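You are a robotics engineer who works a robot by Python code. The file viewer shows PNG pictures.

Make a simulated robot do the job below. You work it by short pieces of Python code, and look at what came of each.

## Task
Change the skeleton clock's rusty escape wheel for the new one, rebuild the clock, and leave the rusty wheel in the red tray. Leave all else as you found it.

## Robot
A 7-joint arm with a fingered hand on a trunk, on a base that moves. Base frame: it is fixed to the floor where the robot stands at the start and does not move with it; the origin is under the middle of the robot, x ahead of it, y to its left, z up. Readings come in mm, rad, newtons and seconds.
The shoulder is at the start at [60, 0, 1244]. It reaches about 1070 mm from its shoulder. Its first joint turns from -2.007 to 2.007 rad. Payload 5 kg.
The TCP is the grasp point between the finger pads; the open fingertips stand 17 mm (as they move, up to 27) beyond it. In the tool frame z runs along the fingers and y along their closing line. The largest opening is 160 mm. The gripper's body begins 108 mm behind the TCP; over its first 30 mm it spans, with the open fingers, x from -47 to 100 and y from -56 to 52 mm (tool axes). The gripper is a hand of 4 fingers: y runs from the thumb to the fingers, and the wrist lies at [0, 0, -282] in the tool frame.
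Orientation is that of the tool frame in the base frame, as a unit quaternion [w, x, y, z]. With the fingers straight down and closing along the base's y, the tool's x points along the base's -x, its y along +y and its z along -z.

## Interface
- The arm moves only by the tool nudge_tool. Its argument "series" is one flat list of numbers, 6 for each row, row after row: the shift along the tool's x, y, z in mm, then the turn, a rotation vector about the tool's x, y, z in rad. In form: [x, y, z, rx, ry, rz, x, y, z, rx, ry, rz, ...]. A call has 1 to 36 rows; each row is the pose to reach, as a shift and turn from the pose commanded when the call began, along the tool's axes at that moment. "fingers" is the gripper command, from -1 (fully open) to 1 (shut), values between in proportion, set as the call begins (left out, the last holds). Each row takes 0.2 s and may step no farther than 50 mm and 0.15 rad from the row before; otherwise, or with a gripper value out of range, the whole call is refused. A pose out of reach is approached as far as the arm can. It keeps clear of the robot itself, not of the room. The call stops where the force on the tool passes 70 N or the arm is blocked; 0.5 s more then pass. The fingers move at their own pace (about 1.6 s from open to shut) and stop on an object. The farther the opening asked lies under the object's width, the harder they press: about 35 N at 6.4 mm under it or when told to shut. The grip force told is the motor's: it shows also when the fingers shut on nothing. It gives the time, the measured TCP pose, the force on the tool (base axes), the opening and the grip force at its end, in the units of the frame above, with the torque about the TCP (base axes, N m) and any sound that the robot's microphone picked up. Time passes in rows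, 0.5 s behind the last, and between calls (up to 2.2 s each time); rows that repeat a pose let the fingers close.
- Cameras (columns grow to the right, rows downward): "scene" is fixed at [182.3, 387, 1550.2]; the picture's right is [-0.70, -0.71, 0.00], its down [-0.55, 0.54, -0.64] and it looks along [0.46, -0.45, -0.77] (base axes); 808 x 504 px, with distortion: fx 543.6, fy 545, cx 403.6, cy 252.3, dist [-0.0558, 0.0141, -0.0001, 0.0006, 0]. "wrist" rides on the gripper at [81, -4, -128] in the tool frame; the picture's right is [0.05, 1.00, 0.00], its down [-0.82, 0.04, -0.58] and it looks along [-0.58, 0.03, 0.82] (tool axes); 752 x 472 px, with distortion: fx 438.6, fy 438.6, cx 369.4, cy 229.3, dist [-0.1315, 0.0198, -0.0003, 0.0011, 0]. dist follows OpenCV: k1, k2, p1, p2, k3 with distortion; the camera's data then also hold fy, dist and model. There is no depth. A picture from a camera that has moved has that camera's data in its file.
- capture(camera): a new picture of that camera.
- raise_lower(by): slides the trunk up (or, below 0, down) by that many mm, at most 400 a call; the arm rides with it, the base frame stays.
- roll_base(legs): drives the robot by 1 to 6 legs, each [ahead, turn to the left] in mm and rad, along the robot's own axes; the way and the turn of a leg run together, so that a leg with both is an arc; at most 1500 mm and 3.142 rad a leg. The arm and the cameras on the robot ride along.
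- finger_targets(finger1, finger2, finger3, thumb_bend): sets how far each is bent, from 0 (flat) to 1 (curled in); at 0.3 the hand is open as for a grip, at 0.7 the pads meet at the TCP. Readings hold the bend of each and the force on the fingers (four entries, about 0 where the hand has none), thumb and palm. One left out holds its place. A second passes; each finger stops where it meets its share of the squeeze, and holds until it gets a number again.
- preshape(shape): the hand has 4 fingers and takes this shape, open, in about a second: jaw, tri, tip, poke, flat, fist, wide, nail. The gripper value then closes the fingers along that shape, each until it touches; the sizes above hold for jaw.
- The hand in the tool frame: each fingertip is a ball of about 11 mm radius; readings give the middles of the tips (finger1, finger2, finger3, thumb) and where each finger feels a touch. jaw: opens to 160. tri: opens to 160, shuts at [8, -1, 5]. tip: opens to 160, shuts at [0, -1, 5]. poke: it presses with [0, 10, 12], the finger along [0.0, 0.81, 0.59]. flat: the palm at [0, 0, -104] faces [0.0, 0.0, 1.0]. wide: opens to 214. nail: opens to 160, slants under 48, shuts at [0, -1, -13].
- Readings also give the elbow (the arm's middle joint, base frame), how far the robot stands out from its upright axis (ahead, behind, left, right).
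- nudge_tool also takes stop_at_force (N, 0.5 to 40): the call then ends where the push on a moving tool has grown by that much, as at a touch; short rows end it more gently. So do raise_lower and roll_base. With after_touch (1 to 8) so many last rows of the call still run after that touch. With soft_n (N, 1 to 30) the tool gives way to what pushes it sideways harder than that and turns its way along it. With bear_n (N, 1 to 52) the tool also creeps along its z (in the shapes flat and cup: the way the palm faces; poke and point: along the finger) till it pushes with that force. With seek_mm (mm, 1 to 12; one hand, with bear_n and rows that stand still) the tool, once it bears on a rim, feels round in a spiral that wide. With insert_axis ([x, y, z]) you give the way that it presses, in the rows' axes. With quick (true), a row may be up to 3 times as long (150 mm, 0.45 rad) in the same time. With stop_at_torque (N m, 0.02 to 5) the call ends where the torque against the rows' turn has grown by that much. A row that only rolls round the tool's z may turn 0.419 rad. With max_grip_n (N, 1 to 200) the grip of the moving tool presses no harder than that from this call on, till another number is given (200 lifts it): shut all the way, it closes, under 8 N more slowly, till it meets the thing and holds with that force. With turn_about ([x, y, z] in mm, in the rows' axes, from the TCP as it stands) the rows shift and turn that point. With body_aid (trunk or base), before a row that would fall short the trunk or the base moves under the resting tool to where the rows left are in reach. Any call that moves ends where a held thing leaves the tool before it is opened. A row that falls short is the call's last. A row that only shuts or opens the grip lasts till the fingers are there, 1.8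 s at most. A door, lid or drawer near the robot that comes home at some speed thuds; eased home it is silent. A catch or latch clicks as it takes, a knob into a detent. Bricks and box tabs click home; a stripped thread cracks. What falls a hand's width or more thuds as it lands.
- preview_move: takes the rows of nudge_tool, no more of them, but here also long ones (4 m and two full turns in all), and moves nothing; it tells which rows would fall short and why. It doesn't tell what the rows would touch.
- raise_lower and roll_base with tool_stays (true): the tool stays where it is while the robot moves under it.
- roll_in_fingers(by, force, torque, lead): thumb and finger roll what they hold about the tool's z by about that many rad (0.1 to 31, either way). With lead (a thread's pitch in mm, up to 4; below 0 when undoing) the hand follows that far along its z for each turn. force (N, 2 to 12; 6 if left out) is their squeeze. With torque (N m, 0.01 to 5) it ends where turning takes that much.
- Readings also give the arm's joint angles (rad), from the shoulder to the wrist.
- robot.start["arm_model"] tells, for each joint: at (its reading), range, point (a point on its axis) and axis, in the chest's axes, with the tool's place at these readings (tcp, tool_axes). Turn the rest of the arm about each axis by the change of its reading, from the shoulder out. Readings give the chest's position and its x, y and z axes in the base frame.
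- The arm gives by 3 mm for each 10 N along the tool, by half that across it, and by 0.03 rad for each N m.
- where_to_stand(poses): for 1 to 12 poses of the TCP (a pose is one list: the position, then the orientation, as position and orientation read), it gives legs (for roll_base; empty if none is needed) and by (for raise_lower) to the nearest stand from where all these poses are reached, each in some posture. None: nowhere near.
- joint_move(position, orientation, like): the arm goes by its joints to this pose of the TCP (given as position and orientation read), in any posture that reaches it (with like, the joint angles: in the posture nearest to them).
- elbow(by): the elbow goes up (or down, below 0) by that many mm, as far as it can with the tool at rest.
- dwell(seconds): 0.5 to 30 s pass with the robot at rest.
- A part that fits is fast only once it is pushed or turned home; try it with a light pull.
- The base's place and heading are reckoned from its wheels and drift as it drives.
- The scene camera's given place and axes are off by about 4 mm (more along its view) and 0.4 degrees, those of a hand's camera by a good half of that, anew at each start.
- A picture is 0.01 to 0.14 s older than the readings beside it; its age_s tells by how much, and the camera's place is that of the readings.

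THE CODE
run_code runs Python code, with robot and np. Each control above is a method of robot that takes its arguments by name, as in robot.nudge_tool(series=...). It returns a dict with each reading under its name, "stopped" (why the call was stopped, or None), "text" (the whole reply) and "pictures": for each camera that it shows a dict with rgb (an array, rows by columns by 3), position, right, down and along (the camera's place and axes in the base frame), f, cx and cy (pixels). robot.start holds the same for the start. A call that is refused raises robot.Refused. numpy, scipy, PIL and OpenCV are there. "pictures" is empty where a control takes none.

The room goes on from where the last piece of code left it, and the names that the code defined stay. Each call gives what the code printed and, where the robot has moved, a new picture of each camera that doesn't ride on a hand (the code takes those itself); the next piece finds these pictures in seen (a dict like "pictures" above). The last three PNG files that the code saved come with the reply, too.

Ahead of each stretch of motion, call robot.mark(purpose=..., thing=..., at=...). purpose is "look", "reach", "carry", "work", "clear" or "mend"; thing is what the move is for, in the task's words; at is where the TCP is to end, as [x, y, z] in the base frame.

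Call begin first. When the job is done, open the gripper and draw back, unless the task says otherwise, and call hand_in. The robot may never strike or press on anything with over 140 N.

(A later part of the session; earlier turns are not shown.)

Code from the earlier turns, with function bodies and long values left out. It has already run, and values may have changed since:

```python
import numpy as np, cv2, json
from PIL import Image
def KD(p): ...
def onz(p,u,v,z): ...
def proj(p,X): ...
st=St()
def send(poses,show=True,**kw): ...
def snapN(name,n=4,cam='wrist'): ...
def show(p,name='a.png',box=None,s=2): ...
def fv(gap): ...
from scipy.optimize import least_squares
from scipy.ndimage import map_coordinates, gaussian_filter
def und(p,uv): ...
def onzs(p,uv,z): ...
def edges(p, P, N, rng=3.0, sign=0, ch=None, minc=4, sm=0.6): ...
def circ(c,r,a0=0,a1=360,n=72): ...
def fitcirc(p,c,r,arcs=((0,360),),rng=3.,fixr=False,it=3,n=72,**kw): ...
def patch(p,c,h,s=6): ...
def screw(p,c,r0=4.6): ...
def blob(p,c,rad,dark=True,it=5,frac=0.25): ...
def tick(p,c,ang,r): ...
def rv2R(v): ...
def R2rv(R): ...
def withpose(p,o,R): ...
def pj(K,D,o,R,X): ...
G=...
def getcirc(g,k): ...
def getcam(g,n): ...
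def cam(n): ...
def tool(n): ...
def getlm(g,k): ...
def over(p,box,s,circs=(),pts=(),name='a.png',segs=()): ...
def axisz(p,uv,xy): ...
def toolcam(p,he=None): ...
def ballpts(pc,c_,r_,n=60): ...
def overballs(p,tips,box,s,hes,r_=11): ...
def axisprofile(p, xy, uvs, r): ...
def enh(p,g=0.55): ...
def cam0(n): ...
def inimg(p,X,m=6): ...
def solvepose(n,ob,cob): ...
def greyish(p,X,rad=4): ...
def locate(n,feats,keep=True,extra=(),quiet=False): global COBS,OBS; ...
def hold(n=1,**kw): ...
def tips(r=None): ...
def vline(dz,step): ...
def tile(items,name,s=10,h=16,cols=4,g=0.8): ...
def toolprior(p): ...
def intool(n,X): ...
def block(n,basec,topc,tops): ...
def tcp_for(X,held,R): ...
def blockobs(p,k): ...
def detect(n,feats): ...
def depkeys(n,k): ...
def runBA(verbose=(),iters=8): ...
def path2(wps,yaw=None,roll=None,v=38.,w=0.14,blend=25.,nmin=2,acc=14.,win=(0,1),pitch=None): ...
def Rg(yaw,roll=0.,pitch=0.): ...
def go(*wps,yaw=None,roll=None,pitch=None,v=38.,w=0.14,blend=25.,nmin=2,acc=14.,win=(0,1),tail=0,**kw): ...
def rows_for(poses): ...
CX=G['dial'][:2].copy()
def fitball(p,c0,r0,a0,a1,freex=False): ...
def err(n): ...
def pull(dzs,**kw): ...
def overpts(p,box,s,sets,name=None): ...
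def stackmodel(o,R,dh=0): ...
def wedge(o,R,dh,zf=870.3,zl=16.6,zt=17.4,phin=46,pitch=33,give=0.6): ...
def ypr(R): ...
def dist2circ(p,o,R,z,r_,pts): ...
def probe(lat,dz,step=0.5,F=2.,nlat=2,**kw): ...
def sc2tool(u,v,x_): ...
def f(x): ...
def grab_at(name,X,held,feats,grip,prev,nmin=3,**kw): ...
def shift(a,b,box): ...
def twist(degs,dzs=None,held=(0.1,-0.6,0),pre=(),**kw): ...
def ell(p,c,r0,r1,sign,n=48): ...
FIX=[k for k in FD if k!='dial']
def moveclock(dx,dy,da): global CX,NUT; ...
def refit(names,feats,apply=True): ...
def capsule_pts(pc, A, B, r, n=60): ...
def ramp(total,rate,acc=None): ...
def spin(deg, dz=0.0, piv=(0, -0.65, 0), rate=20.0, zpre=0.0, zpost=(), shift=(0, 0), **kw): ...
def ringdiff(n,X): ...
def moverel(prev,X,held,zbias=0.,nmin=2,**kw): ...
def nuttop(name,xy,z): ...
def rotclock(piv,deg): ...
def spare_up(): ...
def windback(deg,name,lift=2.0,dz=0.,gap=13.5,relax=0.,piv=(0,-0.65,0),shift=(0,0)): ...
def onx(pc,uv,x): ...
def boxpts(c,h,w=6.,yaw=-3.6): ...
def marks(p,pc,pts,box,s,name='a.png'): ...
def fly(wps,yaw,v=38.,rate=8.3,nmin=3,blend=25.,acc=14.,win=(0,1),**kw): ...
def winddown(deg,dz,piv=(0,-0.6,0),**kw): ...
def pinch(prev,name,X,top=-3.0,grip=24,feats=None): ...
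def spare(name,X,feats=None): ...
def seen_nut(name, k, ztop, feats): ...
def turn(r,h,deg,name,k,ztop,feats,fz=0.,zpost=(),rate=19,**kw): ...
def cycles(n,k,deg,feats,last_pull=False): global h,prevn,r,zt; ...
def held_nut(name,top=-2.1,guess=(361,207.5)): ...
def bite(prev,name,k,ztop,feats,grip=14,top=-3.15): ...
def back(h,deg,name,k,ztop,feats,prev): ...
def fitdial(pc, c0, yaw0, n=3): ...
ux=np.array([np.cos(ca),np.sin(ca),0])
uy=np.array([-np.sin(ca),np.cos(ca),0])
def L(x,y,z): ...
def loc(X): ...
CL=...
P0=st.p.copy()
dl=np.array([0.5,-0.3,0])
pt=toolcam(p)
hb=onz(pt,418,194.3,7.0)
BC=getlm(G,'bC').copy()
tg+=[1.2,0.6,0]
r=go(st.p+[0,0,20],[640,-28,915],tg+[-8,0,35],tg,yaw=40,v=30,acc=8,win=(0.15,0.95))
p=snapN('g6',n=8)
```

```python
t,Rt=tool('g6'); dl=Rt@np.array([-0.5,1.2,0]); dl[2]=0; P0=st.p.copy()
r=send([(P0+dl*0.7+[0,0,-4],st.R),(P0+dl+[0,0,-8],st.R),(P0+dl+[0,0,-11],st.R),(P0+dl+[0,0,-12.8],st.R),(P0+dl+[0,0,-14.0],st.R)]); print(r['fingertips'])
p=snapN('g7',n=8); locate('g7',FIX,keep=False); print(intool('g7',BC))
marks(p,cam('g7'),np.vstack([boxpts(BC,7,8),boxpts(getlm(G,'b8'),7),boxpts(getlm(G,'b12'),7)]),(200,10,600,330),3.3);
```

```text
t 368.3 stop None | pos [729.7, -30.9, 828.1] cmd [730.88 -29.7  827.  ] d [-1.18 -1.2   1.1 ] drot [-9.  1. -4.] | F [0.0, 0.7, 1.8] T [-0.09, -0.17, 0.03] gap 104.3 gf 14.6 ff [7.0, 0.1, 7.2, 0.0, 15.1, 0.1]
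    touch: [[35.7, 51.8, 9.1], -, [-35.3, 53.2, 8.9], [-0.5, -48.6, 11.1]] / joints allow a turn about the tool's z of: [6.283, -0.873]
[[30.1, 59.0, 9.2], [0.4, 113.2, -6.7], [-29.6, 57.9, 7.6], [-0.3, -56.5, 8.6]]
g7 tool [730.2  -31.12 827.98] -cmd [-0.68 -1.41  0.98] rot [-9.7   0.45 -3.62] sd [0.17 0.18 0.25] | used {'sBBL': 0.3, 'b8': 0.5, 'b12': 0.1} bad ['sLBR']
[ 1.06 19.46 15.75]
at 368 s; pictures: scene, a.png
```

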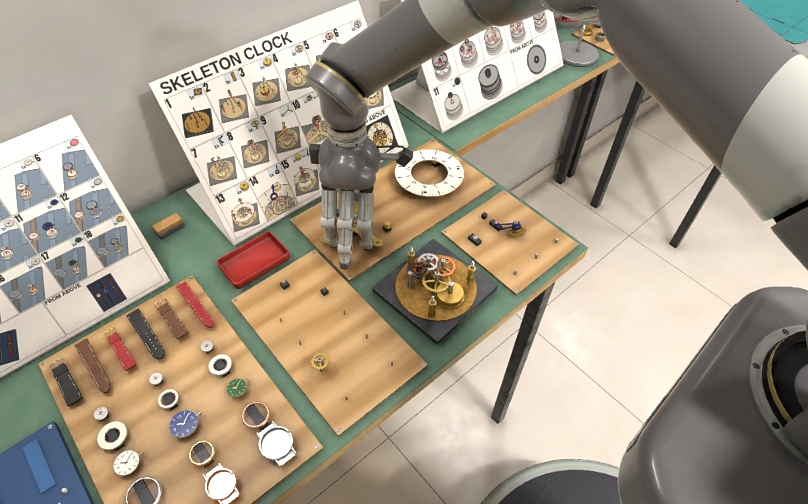

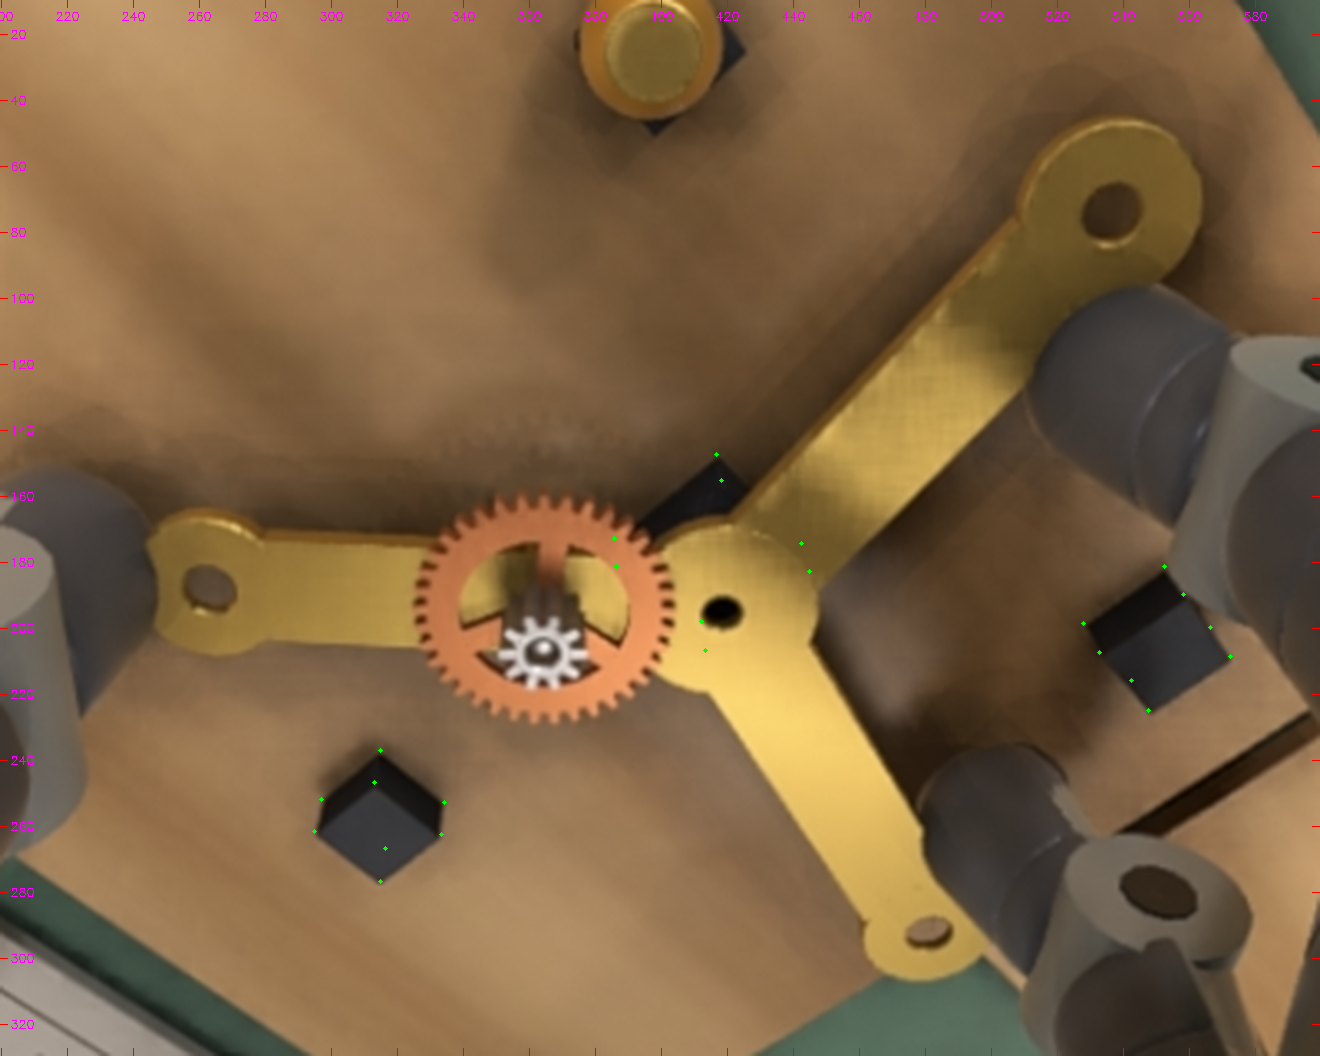

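```python
r=robot.finger_targets(finger1=0.41,finger3=0.41,thumb_bend=0.36); st.last=r; print(r['text'])
p=snapN('g8',n=8); locate('g8',FIX,keep=False)
marks(p,cam('g8'),np.vstack([boxpts(BC,7,8),boxpts(getlm(G,'b8'),7),boxpts(getlm(G,'b12'),7)]),(200,10,600,330),3.3);
```

```text
t: 369.6
position: [730.9, -31.9, 825.6]
orientation: [-0.003, -0.339, 0.941, -0.004]
force: [-0.3, -0.7, -0.1]
mean force: [-0.24, 0.82, 3.22]
wrist_torque: [-0.02, -0.05, -0.03]
finger_gap: 122.9
grasp_force: 0.1
shape: fingers
bend: [0.41, 0.12, 0.41, 0.36]
finger forces: [0.1, 0.0, 0.0, 0.0, 0.6, 0.1]
fingertips: [[30.9, 68.7, 8.2], [0.4, 113.2, -6.7], [-30.3, 67.9, 7.9], [-0.9, -67.6, 9.5]]
touch: [-, -, -, [-7.7, -75.1, 22.2]]
joint angles: [0.3, 1.208, 0.449, 1.22, -0.85, 0.984, -2.238]
elbow: [423.6, -94.8, 1347.9]
trunk travel left (down, up): [-852.0, 138.0]
robot x, y, heading: [-3.9, -0.0, -0.003]
stands out: [799.0, 302.0, 345.0, 345.0]
chest position: [0.4, 0.3, 1241.9]
chest axes: [[1.0, 0.0, 0.0], [0.0, 1.0, -0.0001], [0.0, 0.0001, 1.0]]
g8 tool [730.91 -30.84 827.26] -cmd [ 0.03 -1.13  0.26] rot [-9.51  2.82 -6.17] sd [0.32 0.24 0.42] | used {'sBBL': 0.8, 'b12': 0.2} bad ['sLBR', 'b8']
at 370 s; pictures: scene, a.png
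```

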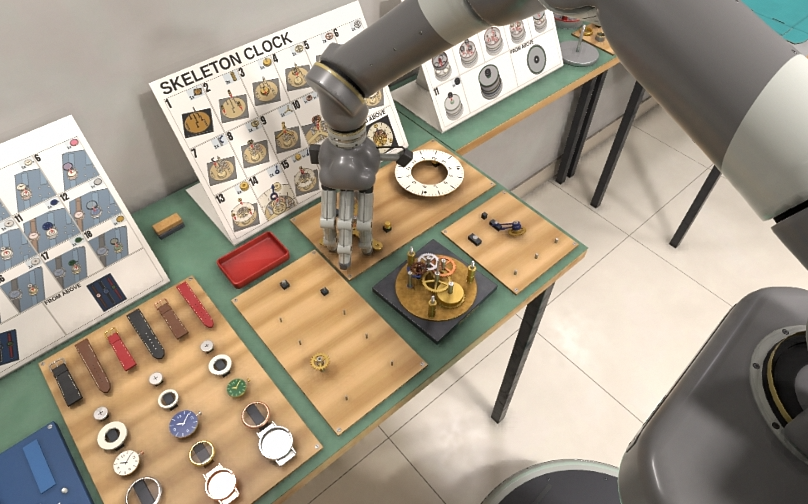

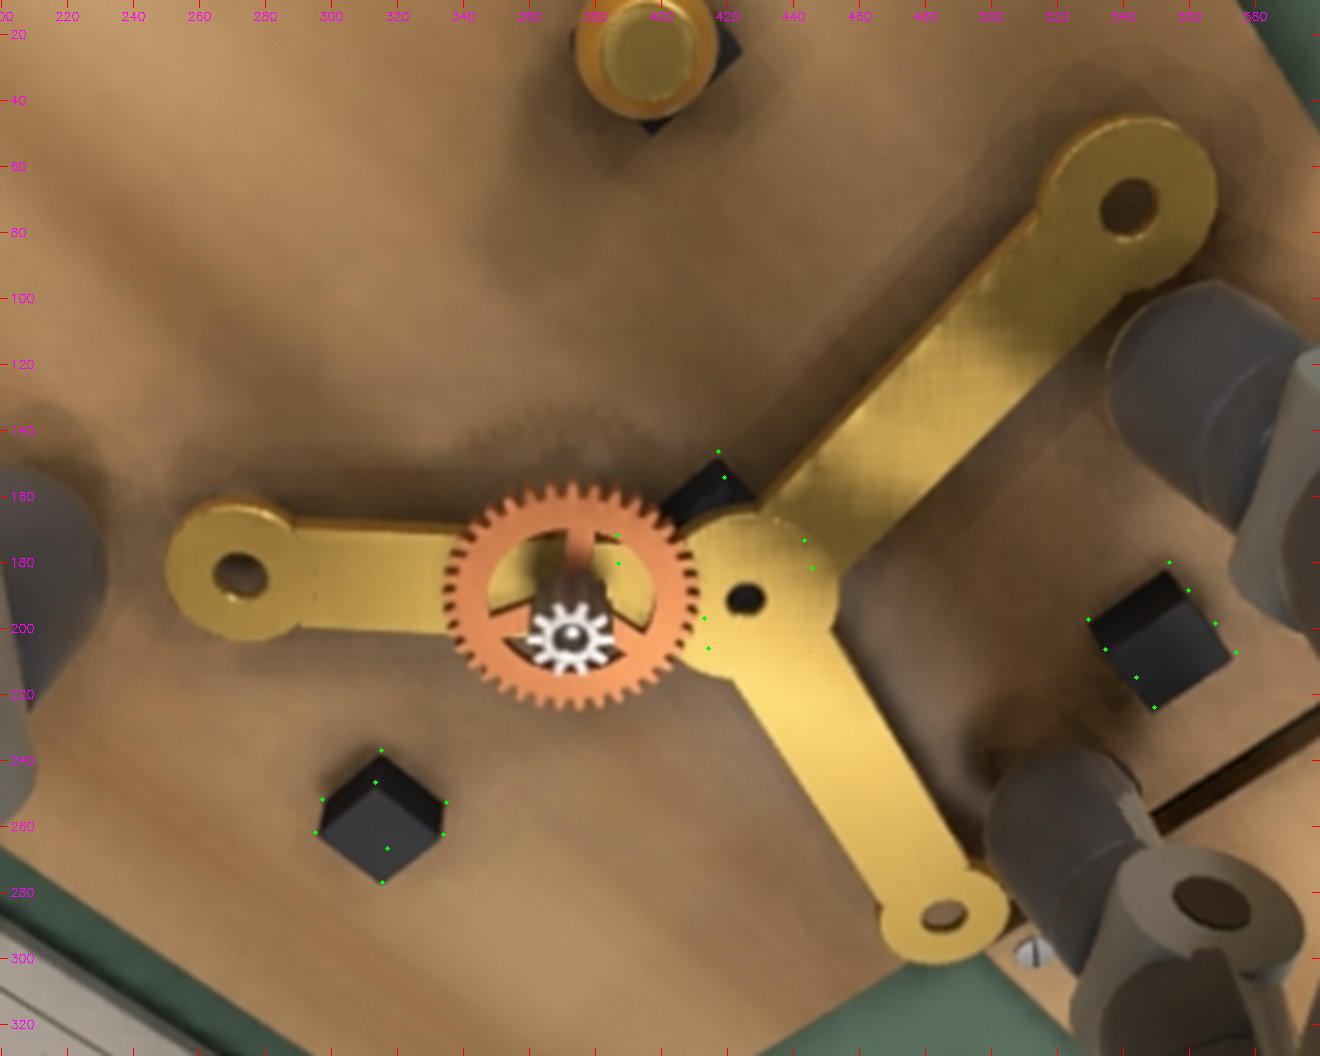

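```python
pc=cam('g8'); H=[onz(pc,*uv,815.2) for uv in ((425.7,191),(272.5,184),(541.8,73),(485.8,286.7))]; print(H,[np.linalg.norm(h-H[0]) for h in H[1:]],H[0]-BC)
BRH=H; BRPARK=(st.p.copy(),st.R.copy(),st.yaw)
E0=onz(cam('g5'),335.8,161.5,851.5); print(loc(E0))
robot.mark(purpose='clear',thing="the bridge",at=[float(x) for x in st.p+[0,0,35]])
r=send([(st.p+[0,0,z],st.R) for z in (3,12,26,40)],show=False)
robot.mark(purpose='reach',thing="the rusty escape wheel",at=[float(E0[0]),float(E0[1]),848.5])
r=go(st.p+[-30,0,45],[E0[0]+20,E0[1],922],[E0[0],E0[1],918],yaw=-34)
r=robot.preshape(shape='nail'); st.last=r; print(r['fingertips'])
p=snapN('e1',n=12); locate('e1',FIX[:0]+[k for k in FIX if k not in('bC','bdL','bdF','bdR')],keep=False)
marks(p,cam('e1'),np.array([L(*v) for v in CL.values()]+[E0]),(0,0,752,472),1.8);
```

```text
[array([716.55, -12.74, 815.2 ]), array([753.71, -57.6 , 815.2 ]), array([658.78, -17.31, 815.2 ]), array([731.88,  43.19, 815.2 ])] [np.float64(58.24382090150609), np.float64(57.95187825402952), np.float64(57.99726215811241)] [-0.37  4.25  3.1 ]
[ 32.63   8.23 851.5 ]
t 373.5 stop None | pos [557.9, -20.2, 918.2] cmd [557.09 -18.76 918.  ] d [ 0.81 -1.44  0.2 ] drot [-4.  1. -5.] | F [-0.5, 0.2, -1.0] T [0.01, 0.0, -0.01] gap 136.7 gf 0.0 ff [0.0, 0.0, 0.1, 0.0, 0.0, 0.0]
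    joints allow a turn about the tool's z of: [5.585, -2.443]
[[30.0, 120.4, -10.0], [-0.6, 90.7, 5.4], [-29.2, 120.2, -10.7], [-0.2, -92.6, 4.8]]
e1 tool [557.81 -19.88 918.34] -cmd [ 0.72 -1.13  0.34] rot [-2.73  1.04 -1.14] sd [0.17 0.22 0.13] | used {'pH': 0.2, 'pR3': 0.4, 'pF': 0.1, 'sRFL': 0.1, 'sRBL': 0.3, 'sBFL': 0.1, 'b8': 0.1, 'b12': 0.1} bad ['pR2']
at 374 s; pictures: scene, a.png
```

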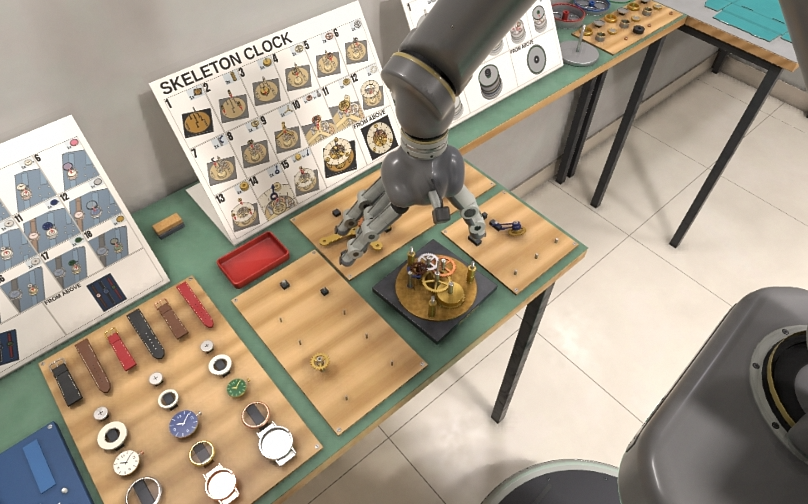

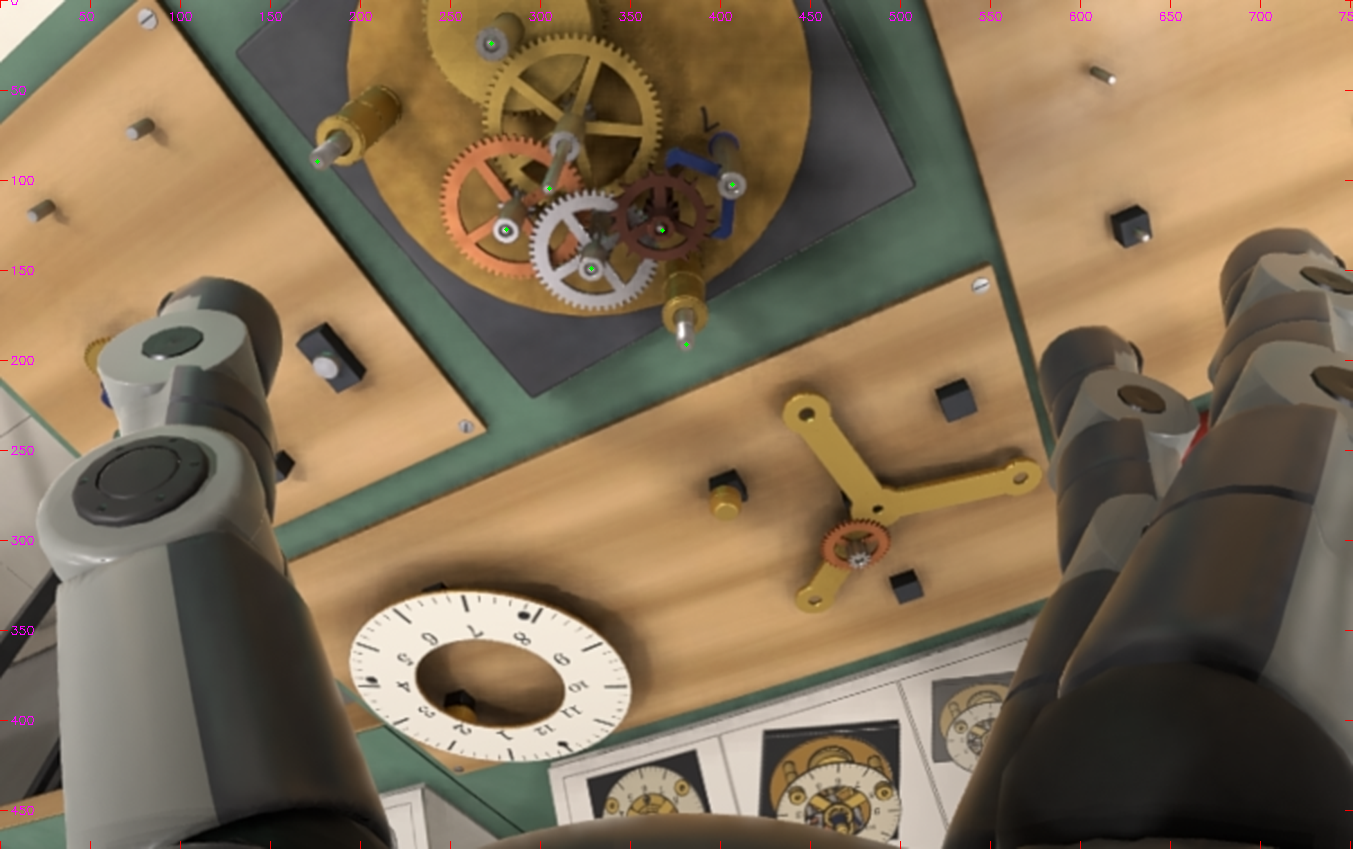

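```python
from scipy.optimize import minimize
def symc(p,X,r0,r1,rng=1.6):
    g=gaussian_filter(p['rgb'].astype(np.float32),(0.5,0.5,0)); rr=np.arange(r0,r1+1e-6,0.25); aa=np.linspace(0,2*np.pi,24,endpoint=False)
    O=np.array([[r_*np.cos(a),r_*np.sin(a),0] for r_ in rr for a in aa]); X=np.array(X,float)
    u0=proj(p,X); J=np.array([proj(p,X+e)-u0 for e in np.eye(3)[:2]]); U0=O[:,:2]@J
    def cost(d):
        U=u0+d@J+U0; v=np.stack([map_coordinates(g[...,k],[U[:,1],U[:,0]],order=1,mode='nearest') for k in range(3)],-1).reshape(len(rr),24,3)
        w=np.sqrt(rr)[:,None,None]; return (w*np.abs(v-v.mean(1,keepdims=True))).mean()/((w*np.abs(v-v.mean((0,1)))).mean()+2)
    cs=[(cost(np.array([a,b])),a,b) for a in np.arange(-rng,rng+.01,.4) for b in np.arange(-rng,rng+.01,.4)]; c,a,b=min(cs)
    s=minimize(cost,[a,b],method='Nelder-Mead',options=dict(xatol=.01,fatol=1e-5,initial_simplex=np.array([[a,b],[a+.25,b],[a,b+.25]])))
    return proj(p,X+[*s.x,0]),s.fun
CL['esc']=tuple(loc(E0))
RAD={'n12':(0.75,2.25),'n4':(0.75,2.25),'n8':(0.75,2.25),'arb':(0.25,1.25),'third':(1.25,4.75),'fourth':(1.25,4.75),'barrel':(1.25,5.25),'pallet':(1.25,4.75),'esc':(0.5,4.25)}
FIX2=[k for k in FIX if k not in('bC','bdL','bdF','bdR')]
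def cdet(n,keys,rng=1.6):
    pc=cam(n); out={}
    for k in keys:
        X=L(*CL[k])
        if inimg(pc,X,10):
            uv,c=symc(pc,X,*RAD[k],rng=rng); out[k]=(uv,c)
    return out
def sheet(n,det,name='a.png'):
    T=[]
    for k,(uv,c) in det.items():
        u,v=np.round(uv).astype(int); box=(u-14,v-14,u+14,v+14); I=np.array(Image.fromarray(st.pics[n]['rgb']).crop(box).resize((168,168),Image.LANCZOS))
        cv2.circle(I,tuple(((uv+.5-box[:2])*6).astype(int)),2,(0,255,0),-1); cv2.putText(I,'%s %.2f'%(k,c),(2,12),0,0.45,(255,0,255),1); T.append(I)
    T+=[np.zeros((168,168,3),np.uint8)]*(9-len(T)); return np.hstack(T)
DET={}
locate('g1',FIX,keep=False,quiet=True)
for n,keys in (('g1',[k for k in CL if k!='esc']),('g2',[k for k in CL if k!='esc']),('g5',['n12','n4','third','fourth','esc']),('e1',list(CL))): DET[n]=cdet(n,keys)
Image.fromarray(np.vstack([sheet(n,d) for n,d in DET.items()])).save('a.png')
```

```text
at 374 s; pictures: a.png
```

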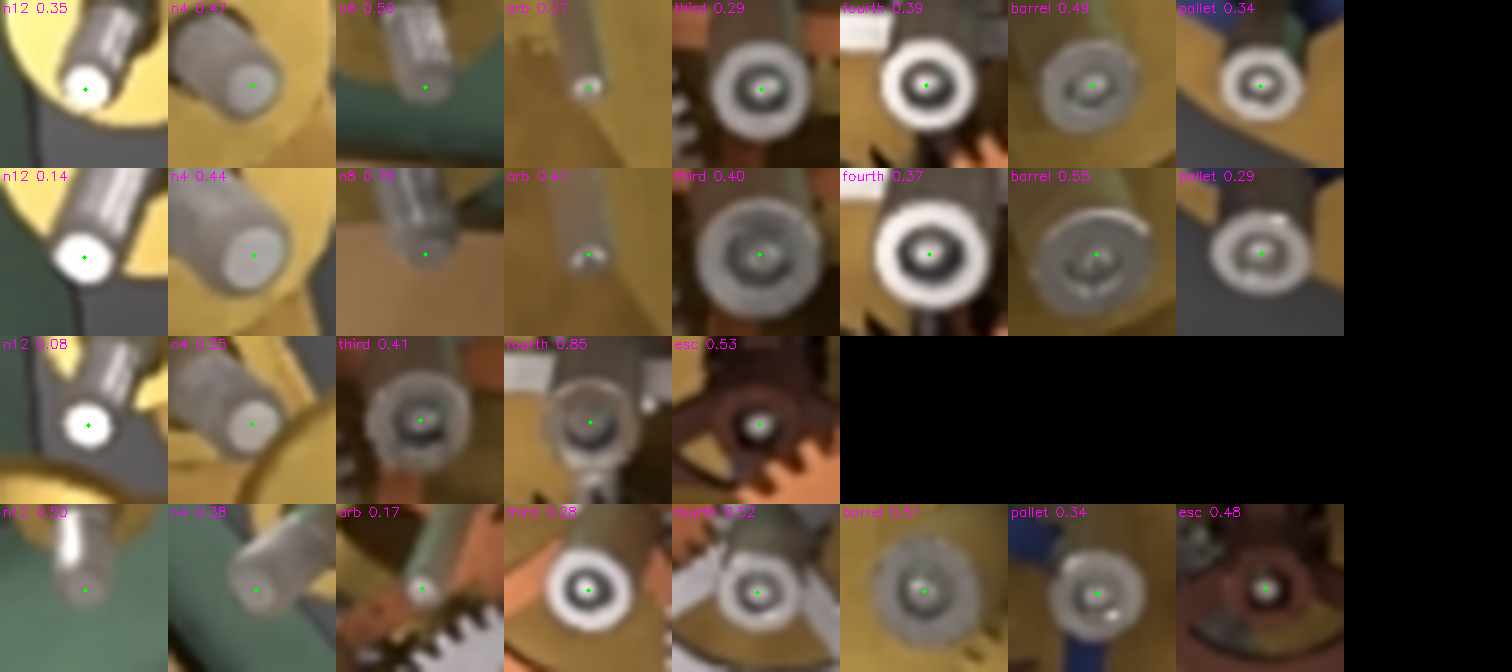

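```python
def fixobs(n,feats):
    cam0(n); ob,_=detect(n,feats); return ob
def cBA(names,free=True):
    keys=list(CL); FO={n:fixobs(n,FIX2) for n in names}; C0=np.array([CL[k] for k in keys],float)
    def f(x,det=False):
        g=dict(G); res=[]; d={}; C=C0+x[3:3+3*len(keys)].reshape(-1,3); a=G['dial'][3]+x[2]/1000; Rz=rv2R([0,0,a]); W=C@Rz.T+np.r_[G['dial'][:2]+x[:2],0]; o0=3+3*len(keys)
        for i,n in enumerate(names):
            g['T'+n]=x[o0+6*i:o0+6*i+6]; o,R=getcam(g,n); K,D=KD(st.pics[n])
            for k,(uv,c) in DET[n].items():
                e=pj(K,D,o,R,W[keys.index(k)])[0]-uv; d[n,k]=round(float(np.linalg.norm(e)),1); e=e/(0.2+0.5*c); res.append(e/np.sqrt(np.sqrt(1+(e@e)/3)))
            for k,uv,s in FO[n]:
                e=pj(K,D,o,R,getlm(G,k))[0]-uv; d[n,k]=round(float(np.linalg.norm(e)),1); e=e/0.5; res.append(e/np.sqrt(1+(e@e)/6))
            res.append(g['T'+n]/np.array([.6,.6,.6,1.7,1.7,1.7]))
        for k,an in (('n12',0),('n4',-125),('n8',125)): res.append((C[keys.index(k)]-[58*np.cos(np.radians(an)),58*np.sin(np.radians(an)),867.8])/[.12,.12,.2])
        res.append((C[keys.index('arb')]-[0,0,883.6])/[.1,.1,.5]); zt_=np.array([C[keys.index(k)][2] for k in ('third','fourth','barrel','pallet','esc')]); res.append((zt_-zt_.mean())/0.25); res.append((C-C0).ravel()/2)
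        return (d,C) if det else np.concatenate(res)
    s=least_squares(f,np.r_[np.zeros(3+3*len(keys)),np.concatenate([G['T'+n] for n in names])],method='lm'); d,C=f(s.x,True)
    moveclock(s.x[0],s.x[1],s.x[2]/1000); upd()
    for k,c in zip(keys,C): CL[k]=tuple(c); print(k,c)
    o0=3+3*len(keys)
    for i,n in enumerate(names): G['T'+n]=s.x[o0+6*i:o0+6*i+6]
    print(s.x[:3],{k:v for k,v in d.items() if v>0.6})
def upd():
    global ux,uy,CX
    ca=G['dial'][3]; ux=np.array([np.cos(ca),np.sin(ca),0]); uy=np.array([-np.sin(ca),np.cos(ca),0]); CX=G['dial'][:2].copy()
def cloc(n,keys,feats=None,rng=1.8,quiet=False,maxc=0.7):
    feats=FIX2 if feats is None else feats
    cam0(n); FO=fixobs(n,feats); K,D=KD(st.pics[n])
    for it in range(2):
        det={k:v for k,v in cdet(n,keys,rng if it==0 else 0.8).items() if v[1]<maxc}
        def f(x,dd=False):
            g=dict(G); g['T'+n]=x; o,R=getcam(g,n); res=[]; d={}
            for k,(uv,c) in det.items():
                e=pj(K,D,o,R,L(*CL[k]))[0]-uv; d[k]=round(float(np.linalg.norm(e)),1); e=e/(0.15+0.4*c); res.append(e/np.sqrt(1+(e@e)/8))
            for k,uv,s in FO:
                e=pj(K,D,o,R,getlm(G,k))[0]-uv; d[k]=round(float(np.linalg.norm(e)),1); e=e/0.7; res.append(e/np.sqrt(1+(e@e)/6))
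            res.append(x/np.array([.8,.8,.8,2,2,2])); return d if dd else np.concatenate(res)
        s=least_squares(f,G['T'+n],method='lm'); G['T'+n]=s.x
    DET[n]=det
    if not quiet: print(n,'tool',tool(n)[0],'err',err(n),'rot',1000*R2rv(tool(n)[1]@st.pics[n]['cmd'][1].T),f(s.x,True))
    return cam(n)
cBA(['g1','g2','g5','e1']); E0=L(*CL['esc']); print(E0,G['dial'])
t,Rt=tool('e1'); d=tcp_for(E0,[0,-0.6,14],Rt)-t; print(d)
P0=st.p.copy()
r=send([(P0+[0,0,-2],st.R)]+[(P0+[0,0,-4],st.R)]*1,fingers=fv(9)); print(r['fingertips'])
```

```text
n12 [ 58.01   0.06 867.94]
n4 [-33.27 -47.54 867.84]
n8 [-33.19  47.53 867.78]
arb [ -0.05  -0.04 883.46]
third [  9.86 -26.79 851.57]
fourth [ 31.67 -13.92 851.66]
barrel [-29.94  -0.16 851.44]
pallet [ 31.74  30.72 851.6 ]
esc [ 31.81   8.48 851.58]
[ 0.19 -0.13 -1.79] {('g1', 'n8'): 0.9, ('g1', 'pF'): 0.7, ('g1', 'pD'): 4.2, ('g1', 'sLFR'): 1.0, ('g2', 'n8'): 0.7, ('g2', 'pF'): 4.3, ('g5', 'fourth'): 0.7, ('g5', 'pF'): 0.9, ('g5', 'pD'): 5.0, ('g5', 'sLBR'): 1.1, ('e1', 'n4'): 0.7, ('e1', 'pR2'): 1.3}
[556.47 -18.71 851.58] [524.86 -27.89 857.98   0.02  36.29  67.63  60.53]
[ -1.11   1.57 -52.76]
t 375.3 stop None | pos [556.6, -19.7, 914.2] cmd [557.09 -18.76 914.  ] d [-0.49 -0.94  0.2 ] drot [-1.  2. -1.] | F [0.3, -0.9, 0.2] T [0.01, 0.0, 0.01] gap 121.7 gf 0.0 ff [0.0, 0.0, 0.0, 0.1, 0.1, 0.0]
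    joints allow a turn about the tool's z of: [5.585, -2.443]
[[29.8, 125.2, -15.5], [0.2, 65.7, 7.3], [-30.1, 124.2, -14.8], [0.0, -74.2, 4.9]]
at 376 s; pictures: scene
```

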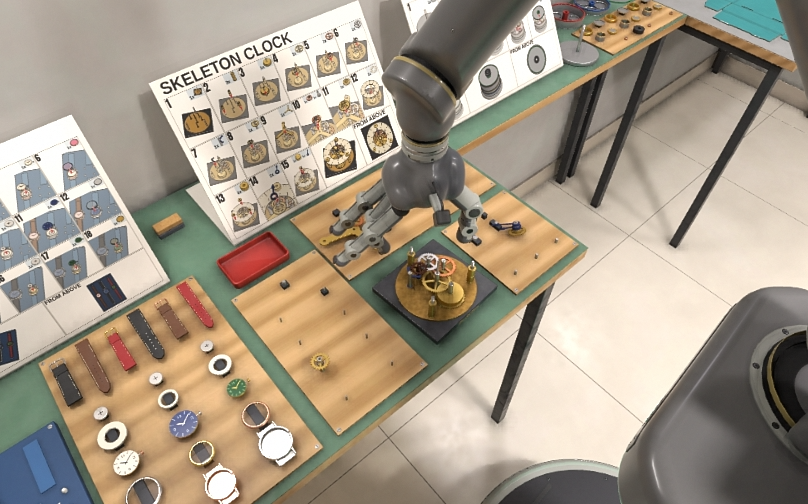

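```python
tg=P0+d+[0,0.0,-0.2]; Pn=st.p.copy()
fr=[0.02,0.05,0.09,0.14,0.22,0.34,0.5,0.67,0.82,0.93,1.0]
r=send([(Pn+(tg-Pn)*[min(1,f*3),min(1,f*3),f],st.R) for f in fr]); print(r['fingertips'])
p=snapN('e2',n=12); cloc('e2',list(CL)); print(intool('e2',E0))
marks(enh(p,0.8),cam('e2'),np.array([L(*v) for v in CL.values()]),(220,40,520,280),4.4);
```

```text
t 380.0 stop None | pos [554.6, -17.0, 865.4] cmd [555.98 -17.18 865.04] d [-1.38  0.18  0.36] drot [-6.  2. -3.] | F [-0.2, -0.4, -0.6] T [-0.01, 0.0, -0.04] gap 9.3 gf 0.0 ff [0.0, 0.0, 0.1, 0.0, 0.0, 0.0]
    joints allow a turn about the tool's z of: [5.411, -2.618]
[[30.4, 123.0, -12.0], [0.1, 15.3, -11.5], [-29.9, 119.2, -10.6], [0.0, -17.1, -14.4]]
e2 tool [554.49 -17.86 865.44] err [-1.49 -0.68  0.4 ] rot [-4.92  2.37 -2.22] {'n12': 0.5, 'n4': 0.2, 'arb': 0.4, 'fourth': 28.8, 'barrel': 0.3, 'pallet': 0.2, 'esc': 0.3, 'pH': 3.4, 'pR3': 3.2, 'pF': 0.1, 'sRFL': 0.1, 'sRBL': 1.8, 'sBFL': 0.1}
[-2.1   0.49 13.86]
at 380 s; pictures: scene, a.png
```

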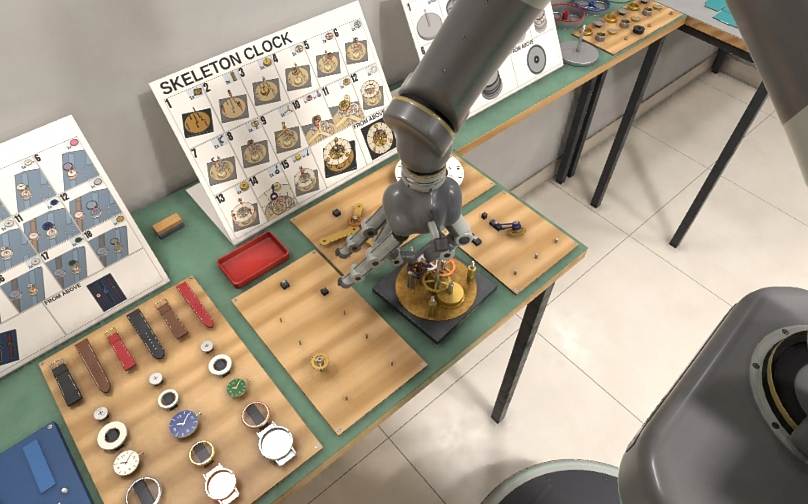

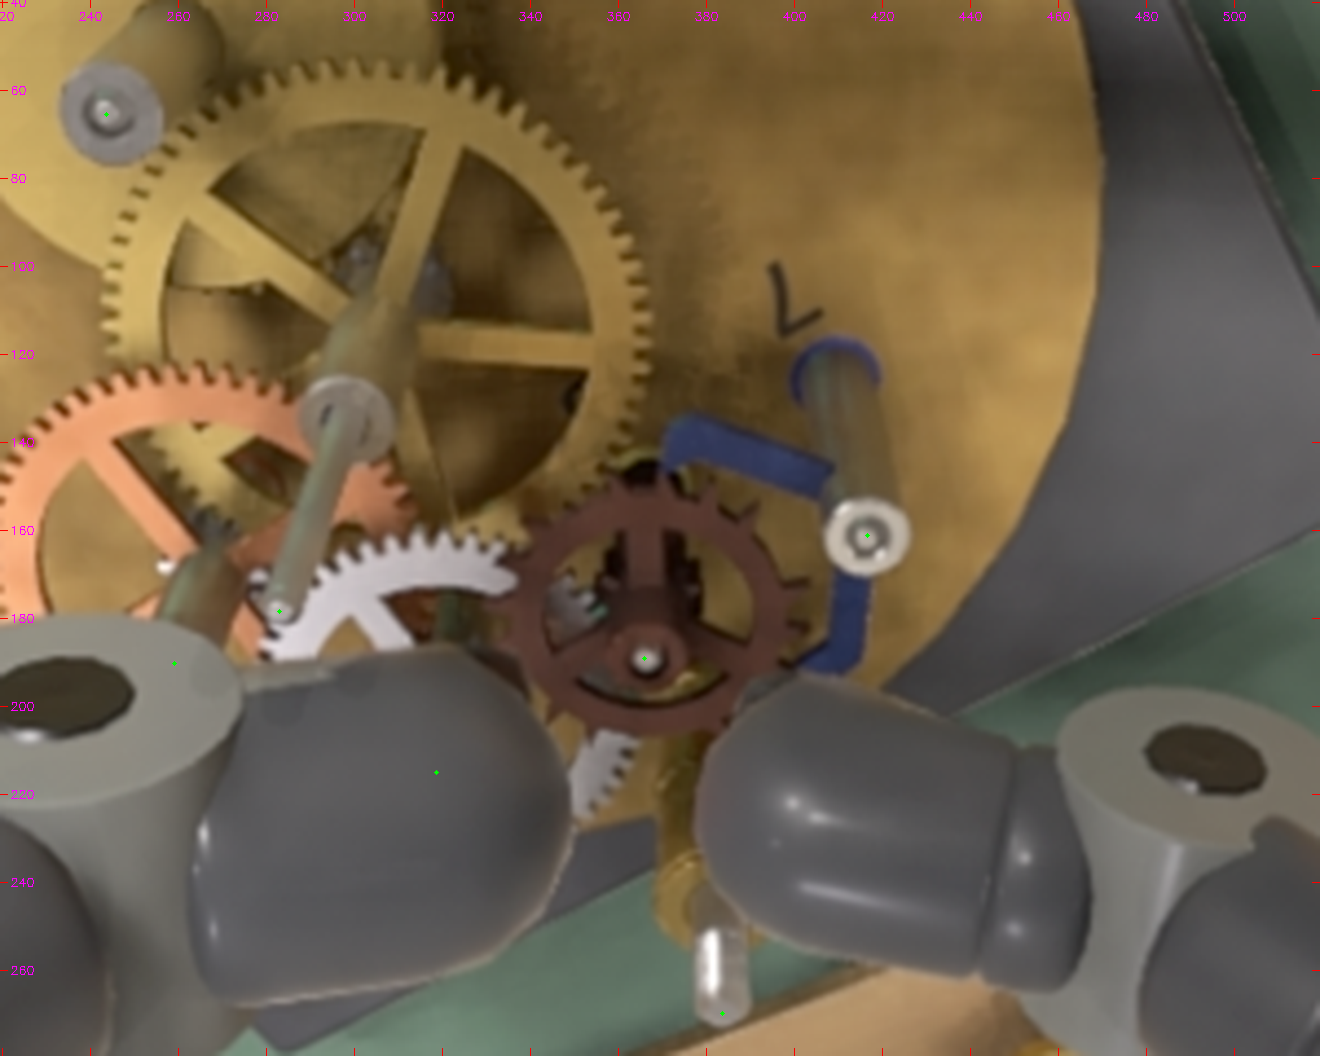

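```python
p=snapN('e2',n=24); cloc('e2',['n12','n4','arb','barrel','pallet','esc']); pc=cam('e2')
show(enh(p,0.55),'a.png',(320,130,425,215),13)
for nm,z,r_ in (('top',851.6,3.6),('disc',844,12.0)):
    c,rr,E,q=fitcirc(pc,np.r_[E0[:2],z],r_,rng=3,n=60,minc=2); print(nm,loc(c),rr,q)
print(axisz(pc,(366,177),E0[:2]),axisz(pc,(366,153),E0[:2]))
print('pallet foot',axisz(pc,(409,125.5),L(*CL['pallet'])[:2]))
q=st.pics['g1']; show(enh(q,0.8),'b.png',(320,360,375,415),16);
```

```text
e2 tool [554.49 -17.86 865.45] err [-1.49 -0.68  0.4 ] rot [-4.96  2.36 -2.26] {'n12': 0.5, 'n4': 0.2, 'arb': 0.4, 'barrel': 0.3, 'pallet': 0.2, 'esc': 0.3, 'pH': 3.9, 'pR3': 3.4, 'pF': 0.1, 'sRFL': 0.1, 'sRBL': 1.8, 'sBFL': 0.1}
top [ 32.39   8.52 851.6 ] 3.8582320441263036 (41, 53, 0.144)
disc [ 31.95   8.57 844.  ] 12.887956204018424 (32, 44, 0.173)
(np.float64(841.877011330253), np.float64(0.10296147187266111), np.float64(177.35327612932673)) (np.float64(819.7290166779668), np.float64(0.3237517119868058), np.float64(197.06870038783666))
pallet foot (np.float64(816.8828741426158), np.float64(0.33126263002806927), np.float64(195.5596318423006))
at 380 s; pictures: a.png, b.png
```

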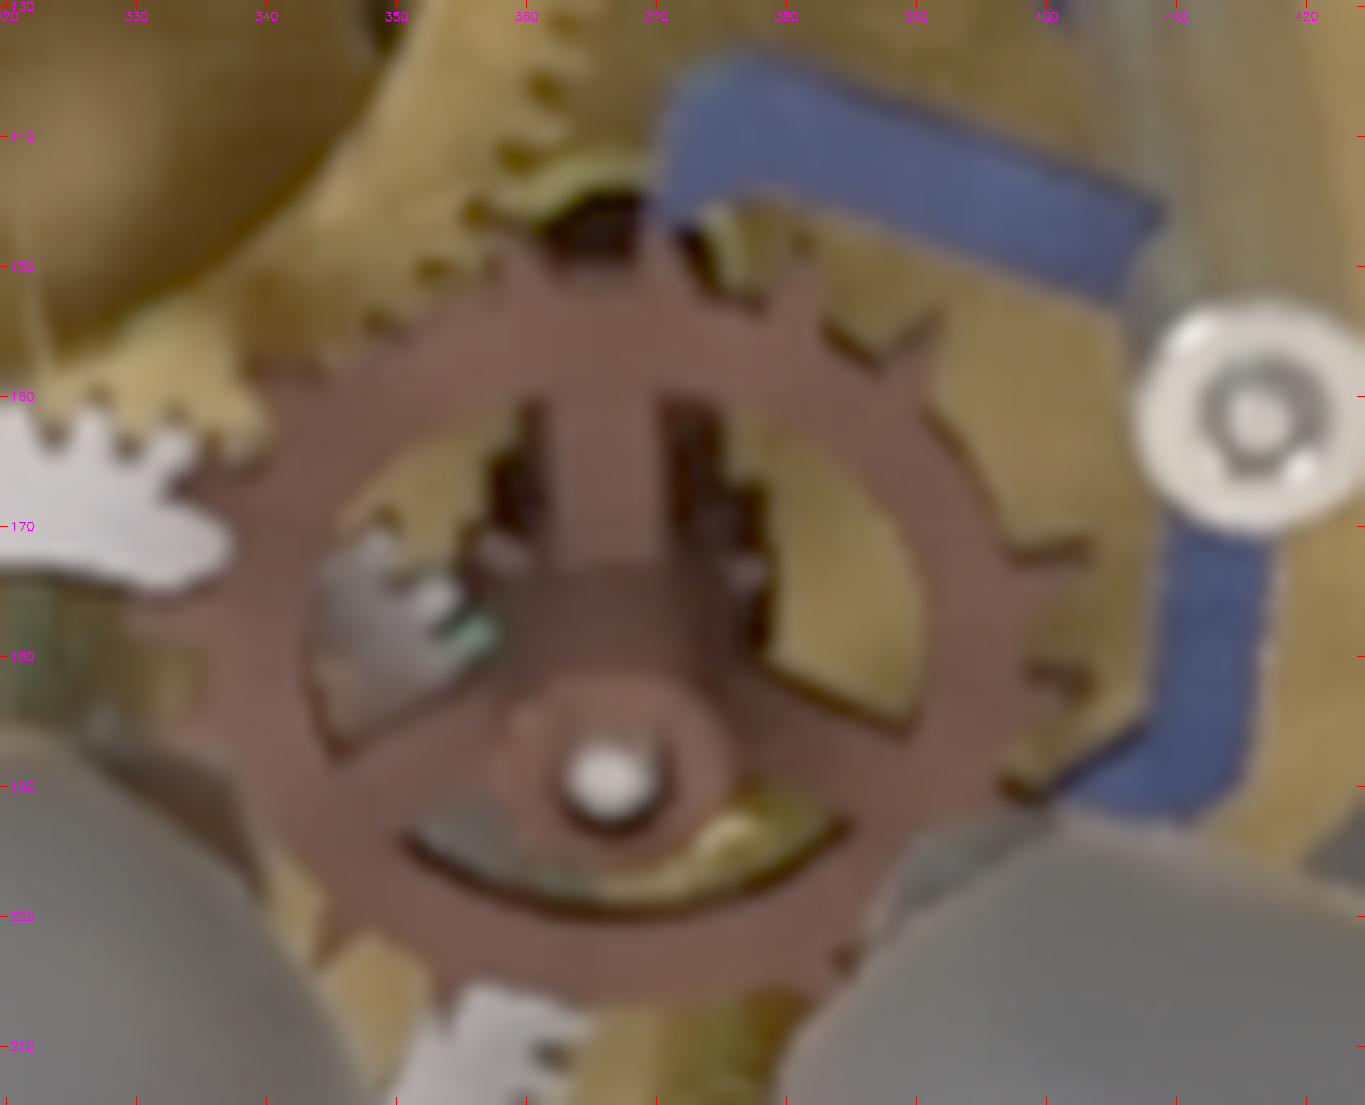

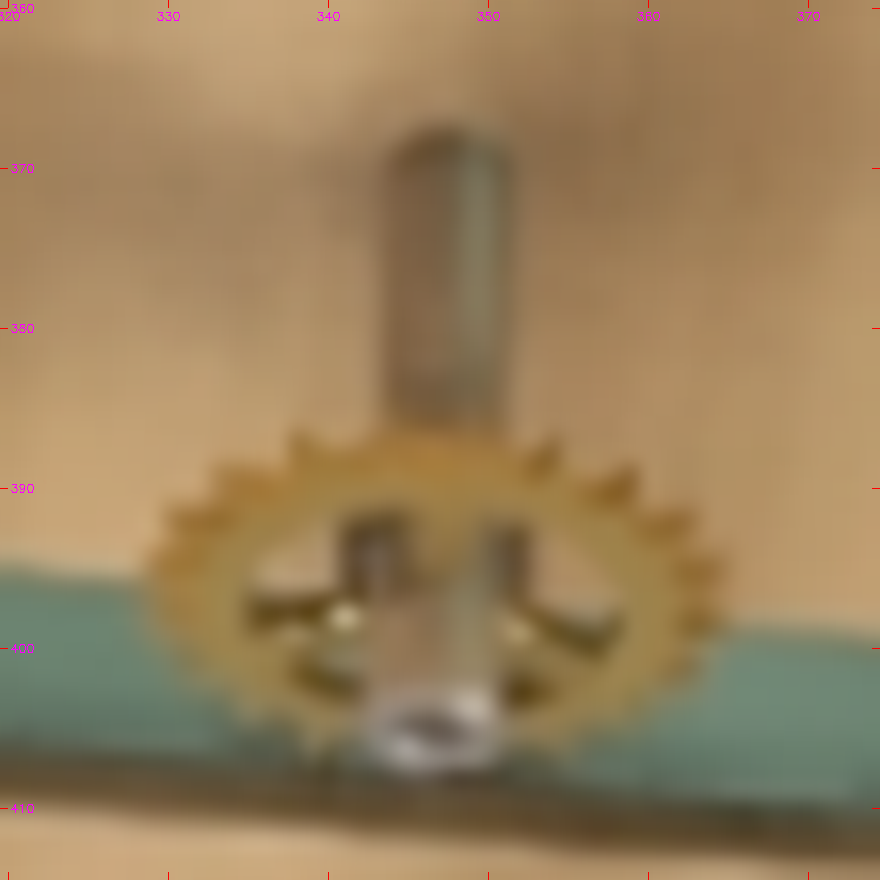

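```python
p=st.pics['e2']
show(enh(p,0.7),'a.png',None,1.6)
uv=proj(cam('e2'),E0); print(uv)
b=(int(uv[0]-80),int(uv[1]-60),int(uv[0]+80),int(uv[1]+80))
show(enh(p,0.6),'b.png',b,6)
ps=snapN('sc_e',4,'scene'); show(enh(ps,0.8),'c.png',None,1.6)
print(st.last['text'])
```

```text
[366.02 189.19]
t: 380.0
position: [554.6, -17.0, 865.4]
orientation: [0.0, 0.294, 0.956, -0.003]
force: [-0.2, -0.4, -0.6]
wrist_torque: [-0.01, 0.0, -0.04]
finger_gap: 9.3
grasp_force: 0.0
shape: nail
bend: [0.03, 0.73, 0.05, 0.59]
finger forces: [0.0, 0.0, 0.1, 0.0, 0.0, 0.0]
fingertips: [[30.4, 123.0, -12.0], [0.1, 15.3, -11.5], [-29.9, 119.2, -10.6], [0.0, -17.1, -14.4]]
joint angles: [0.204, 0.791, 0.202, 1.946, -0.48, 0.511, -0.846]
elbow: [358.1, -56.8, 1487.1]
joints allow a turn about the tool's z of: [5.411, -2.618]
trunk travel left (down, up): [-852.0, 138.0]
robot x, y, heading: [-3.9, -0.0, -0.003]
stands out: [664.0, 302.0, 345.0, 345.0]
chest position: [0.4, 0.2, 1242.0]
chest axes: [[1.0, 0.0, -0.0001], [0.0, 1.0, 0.0], [0.0001, 0.0, 1.0]]
at 380 s; pictures: a.png, b.png, c.png
```

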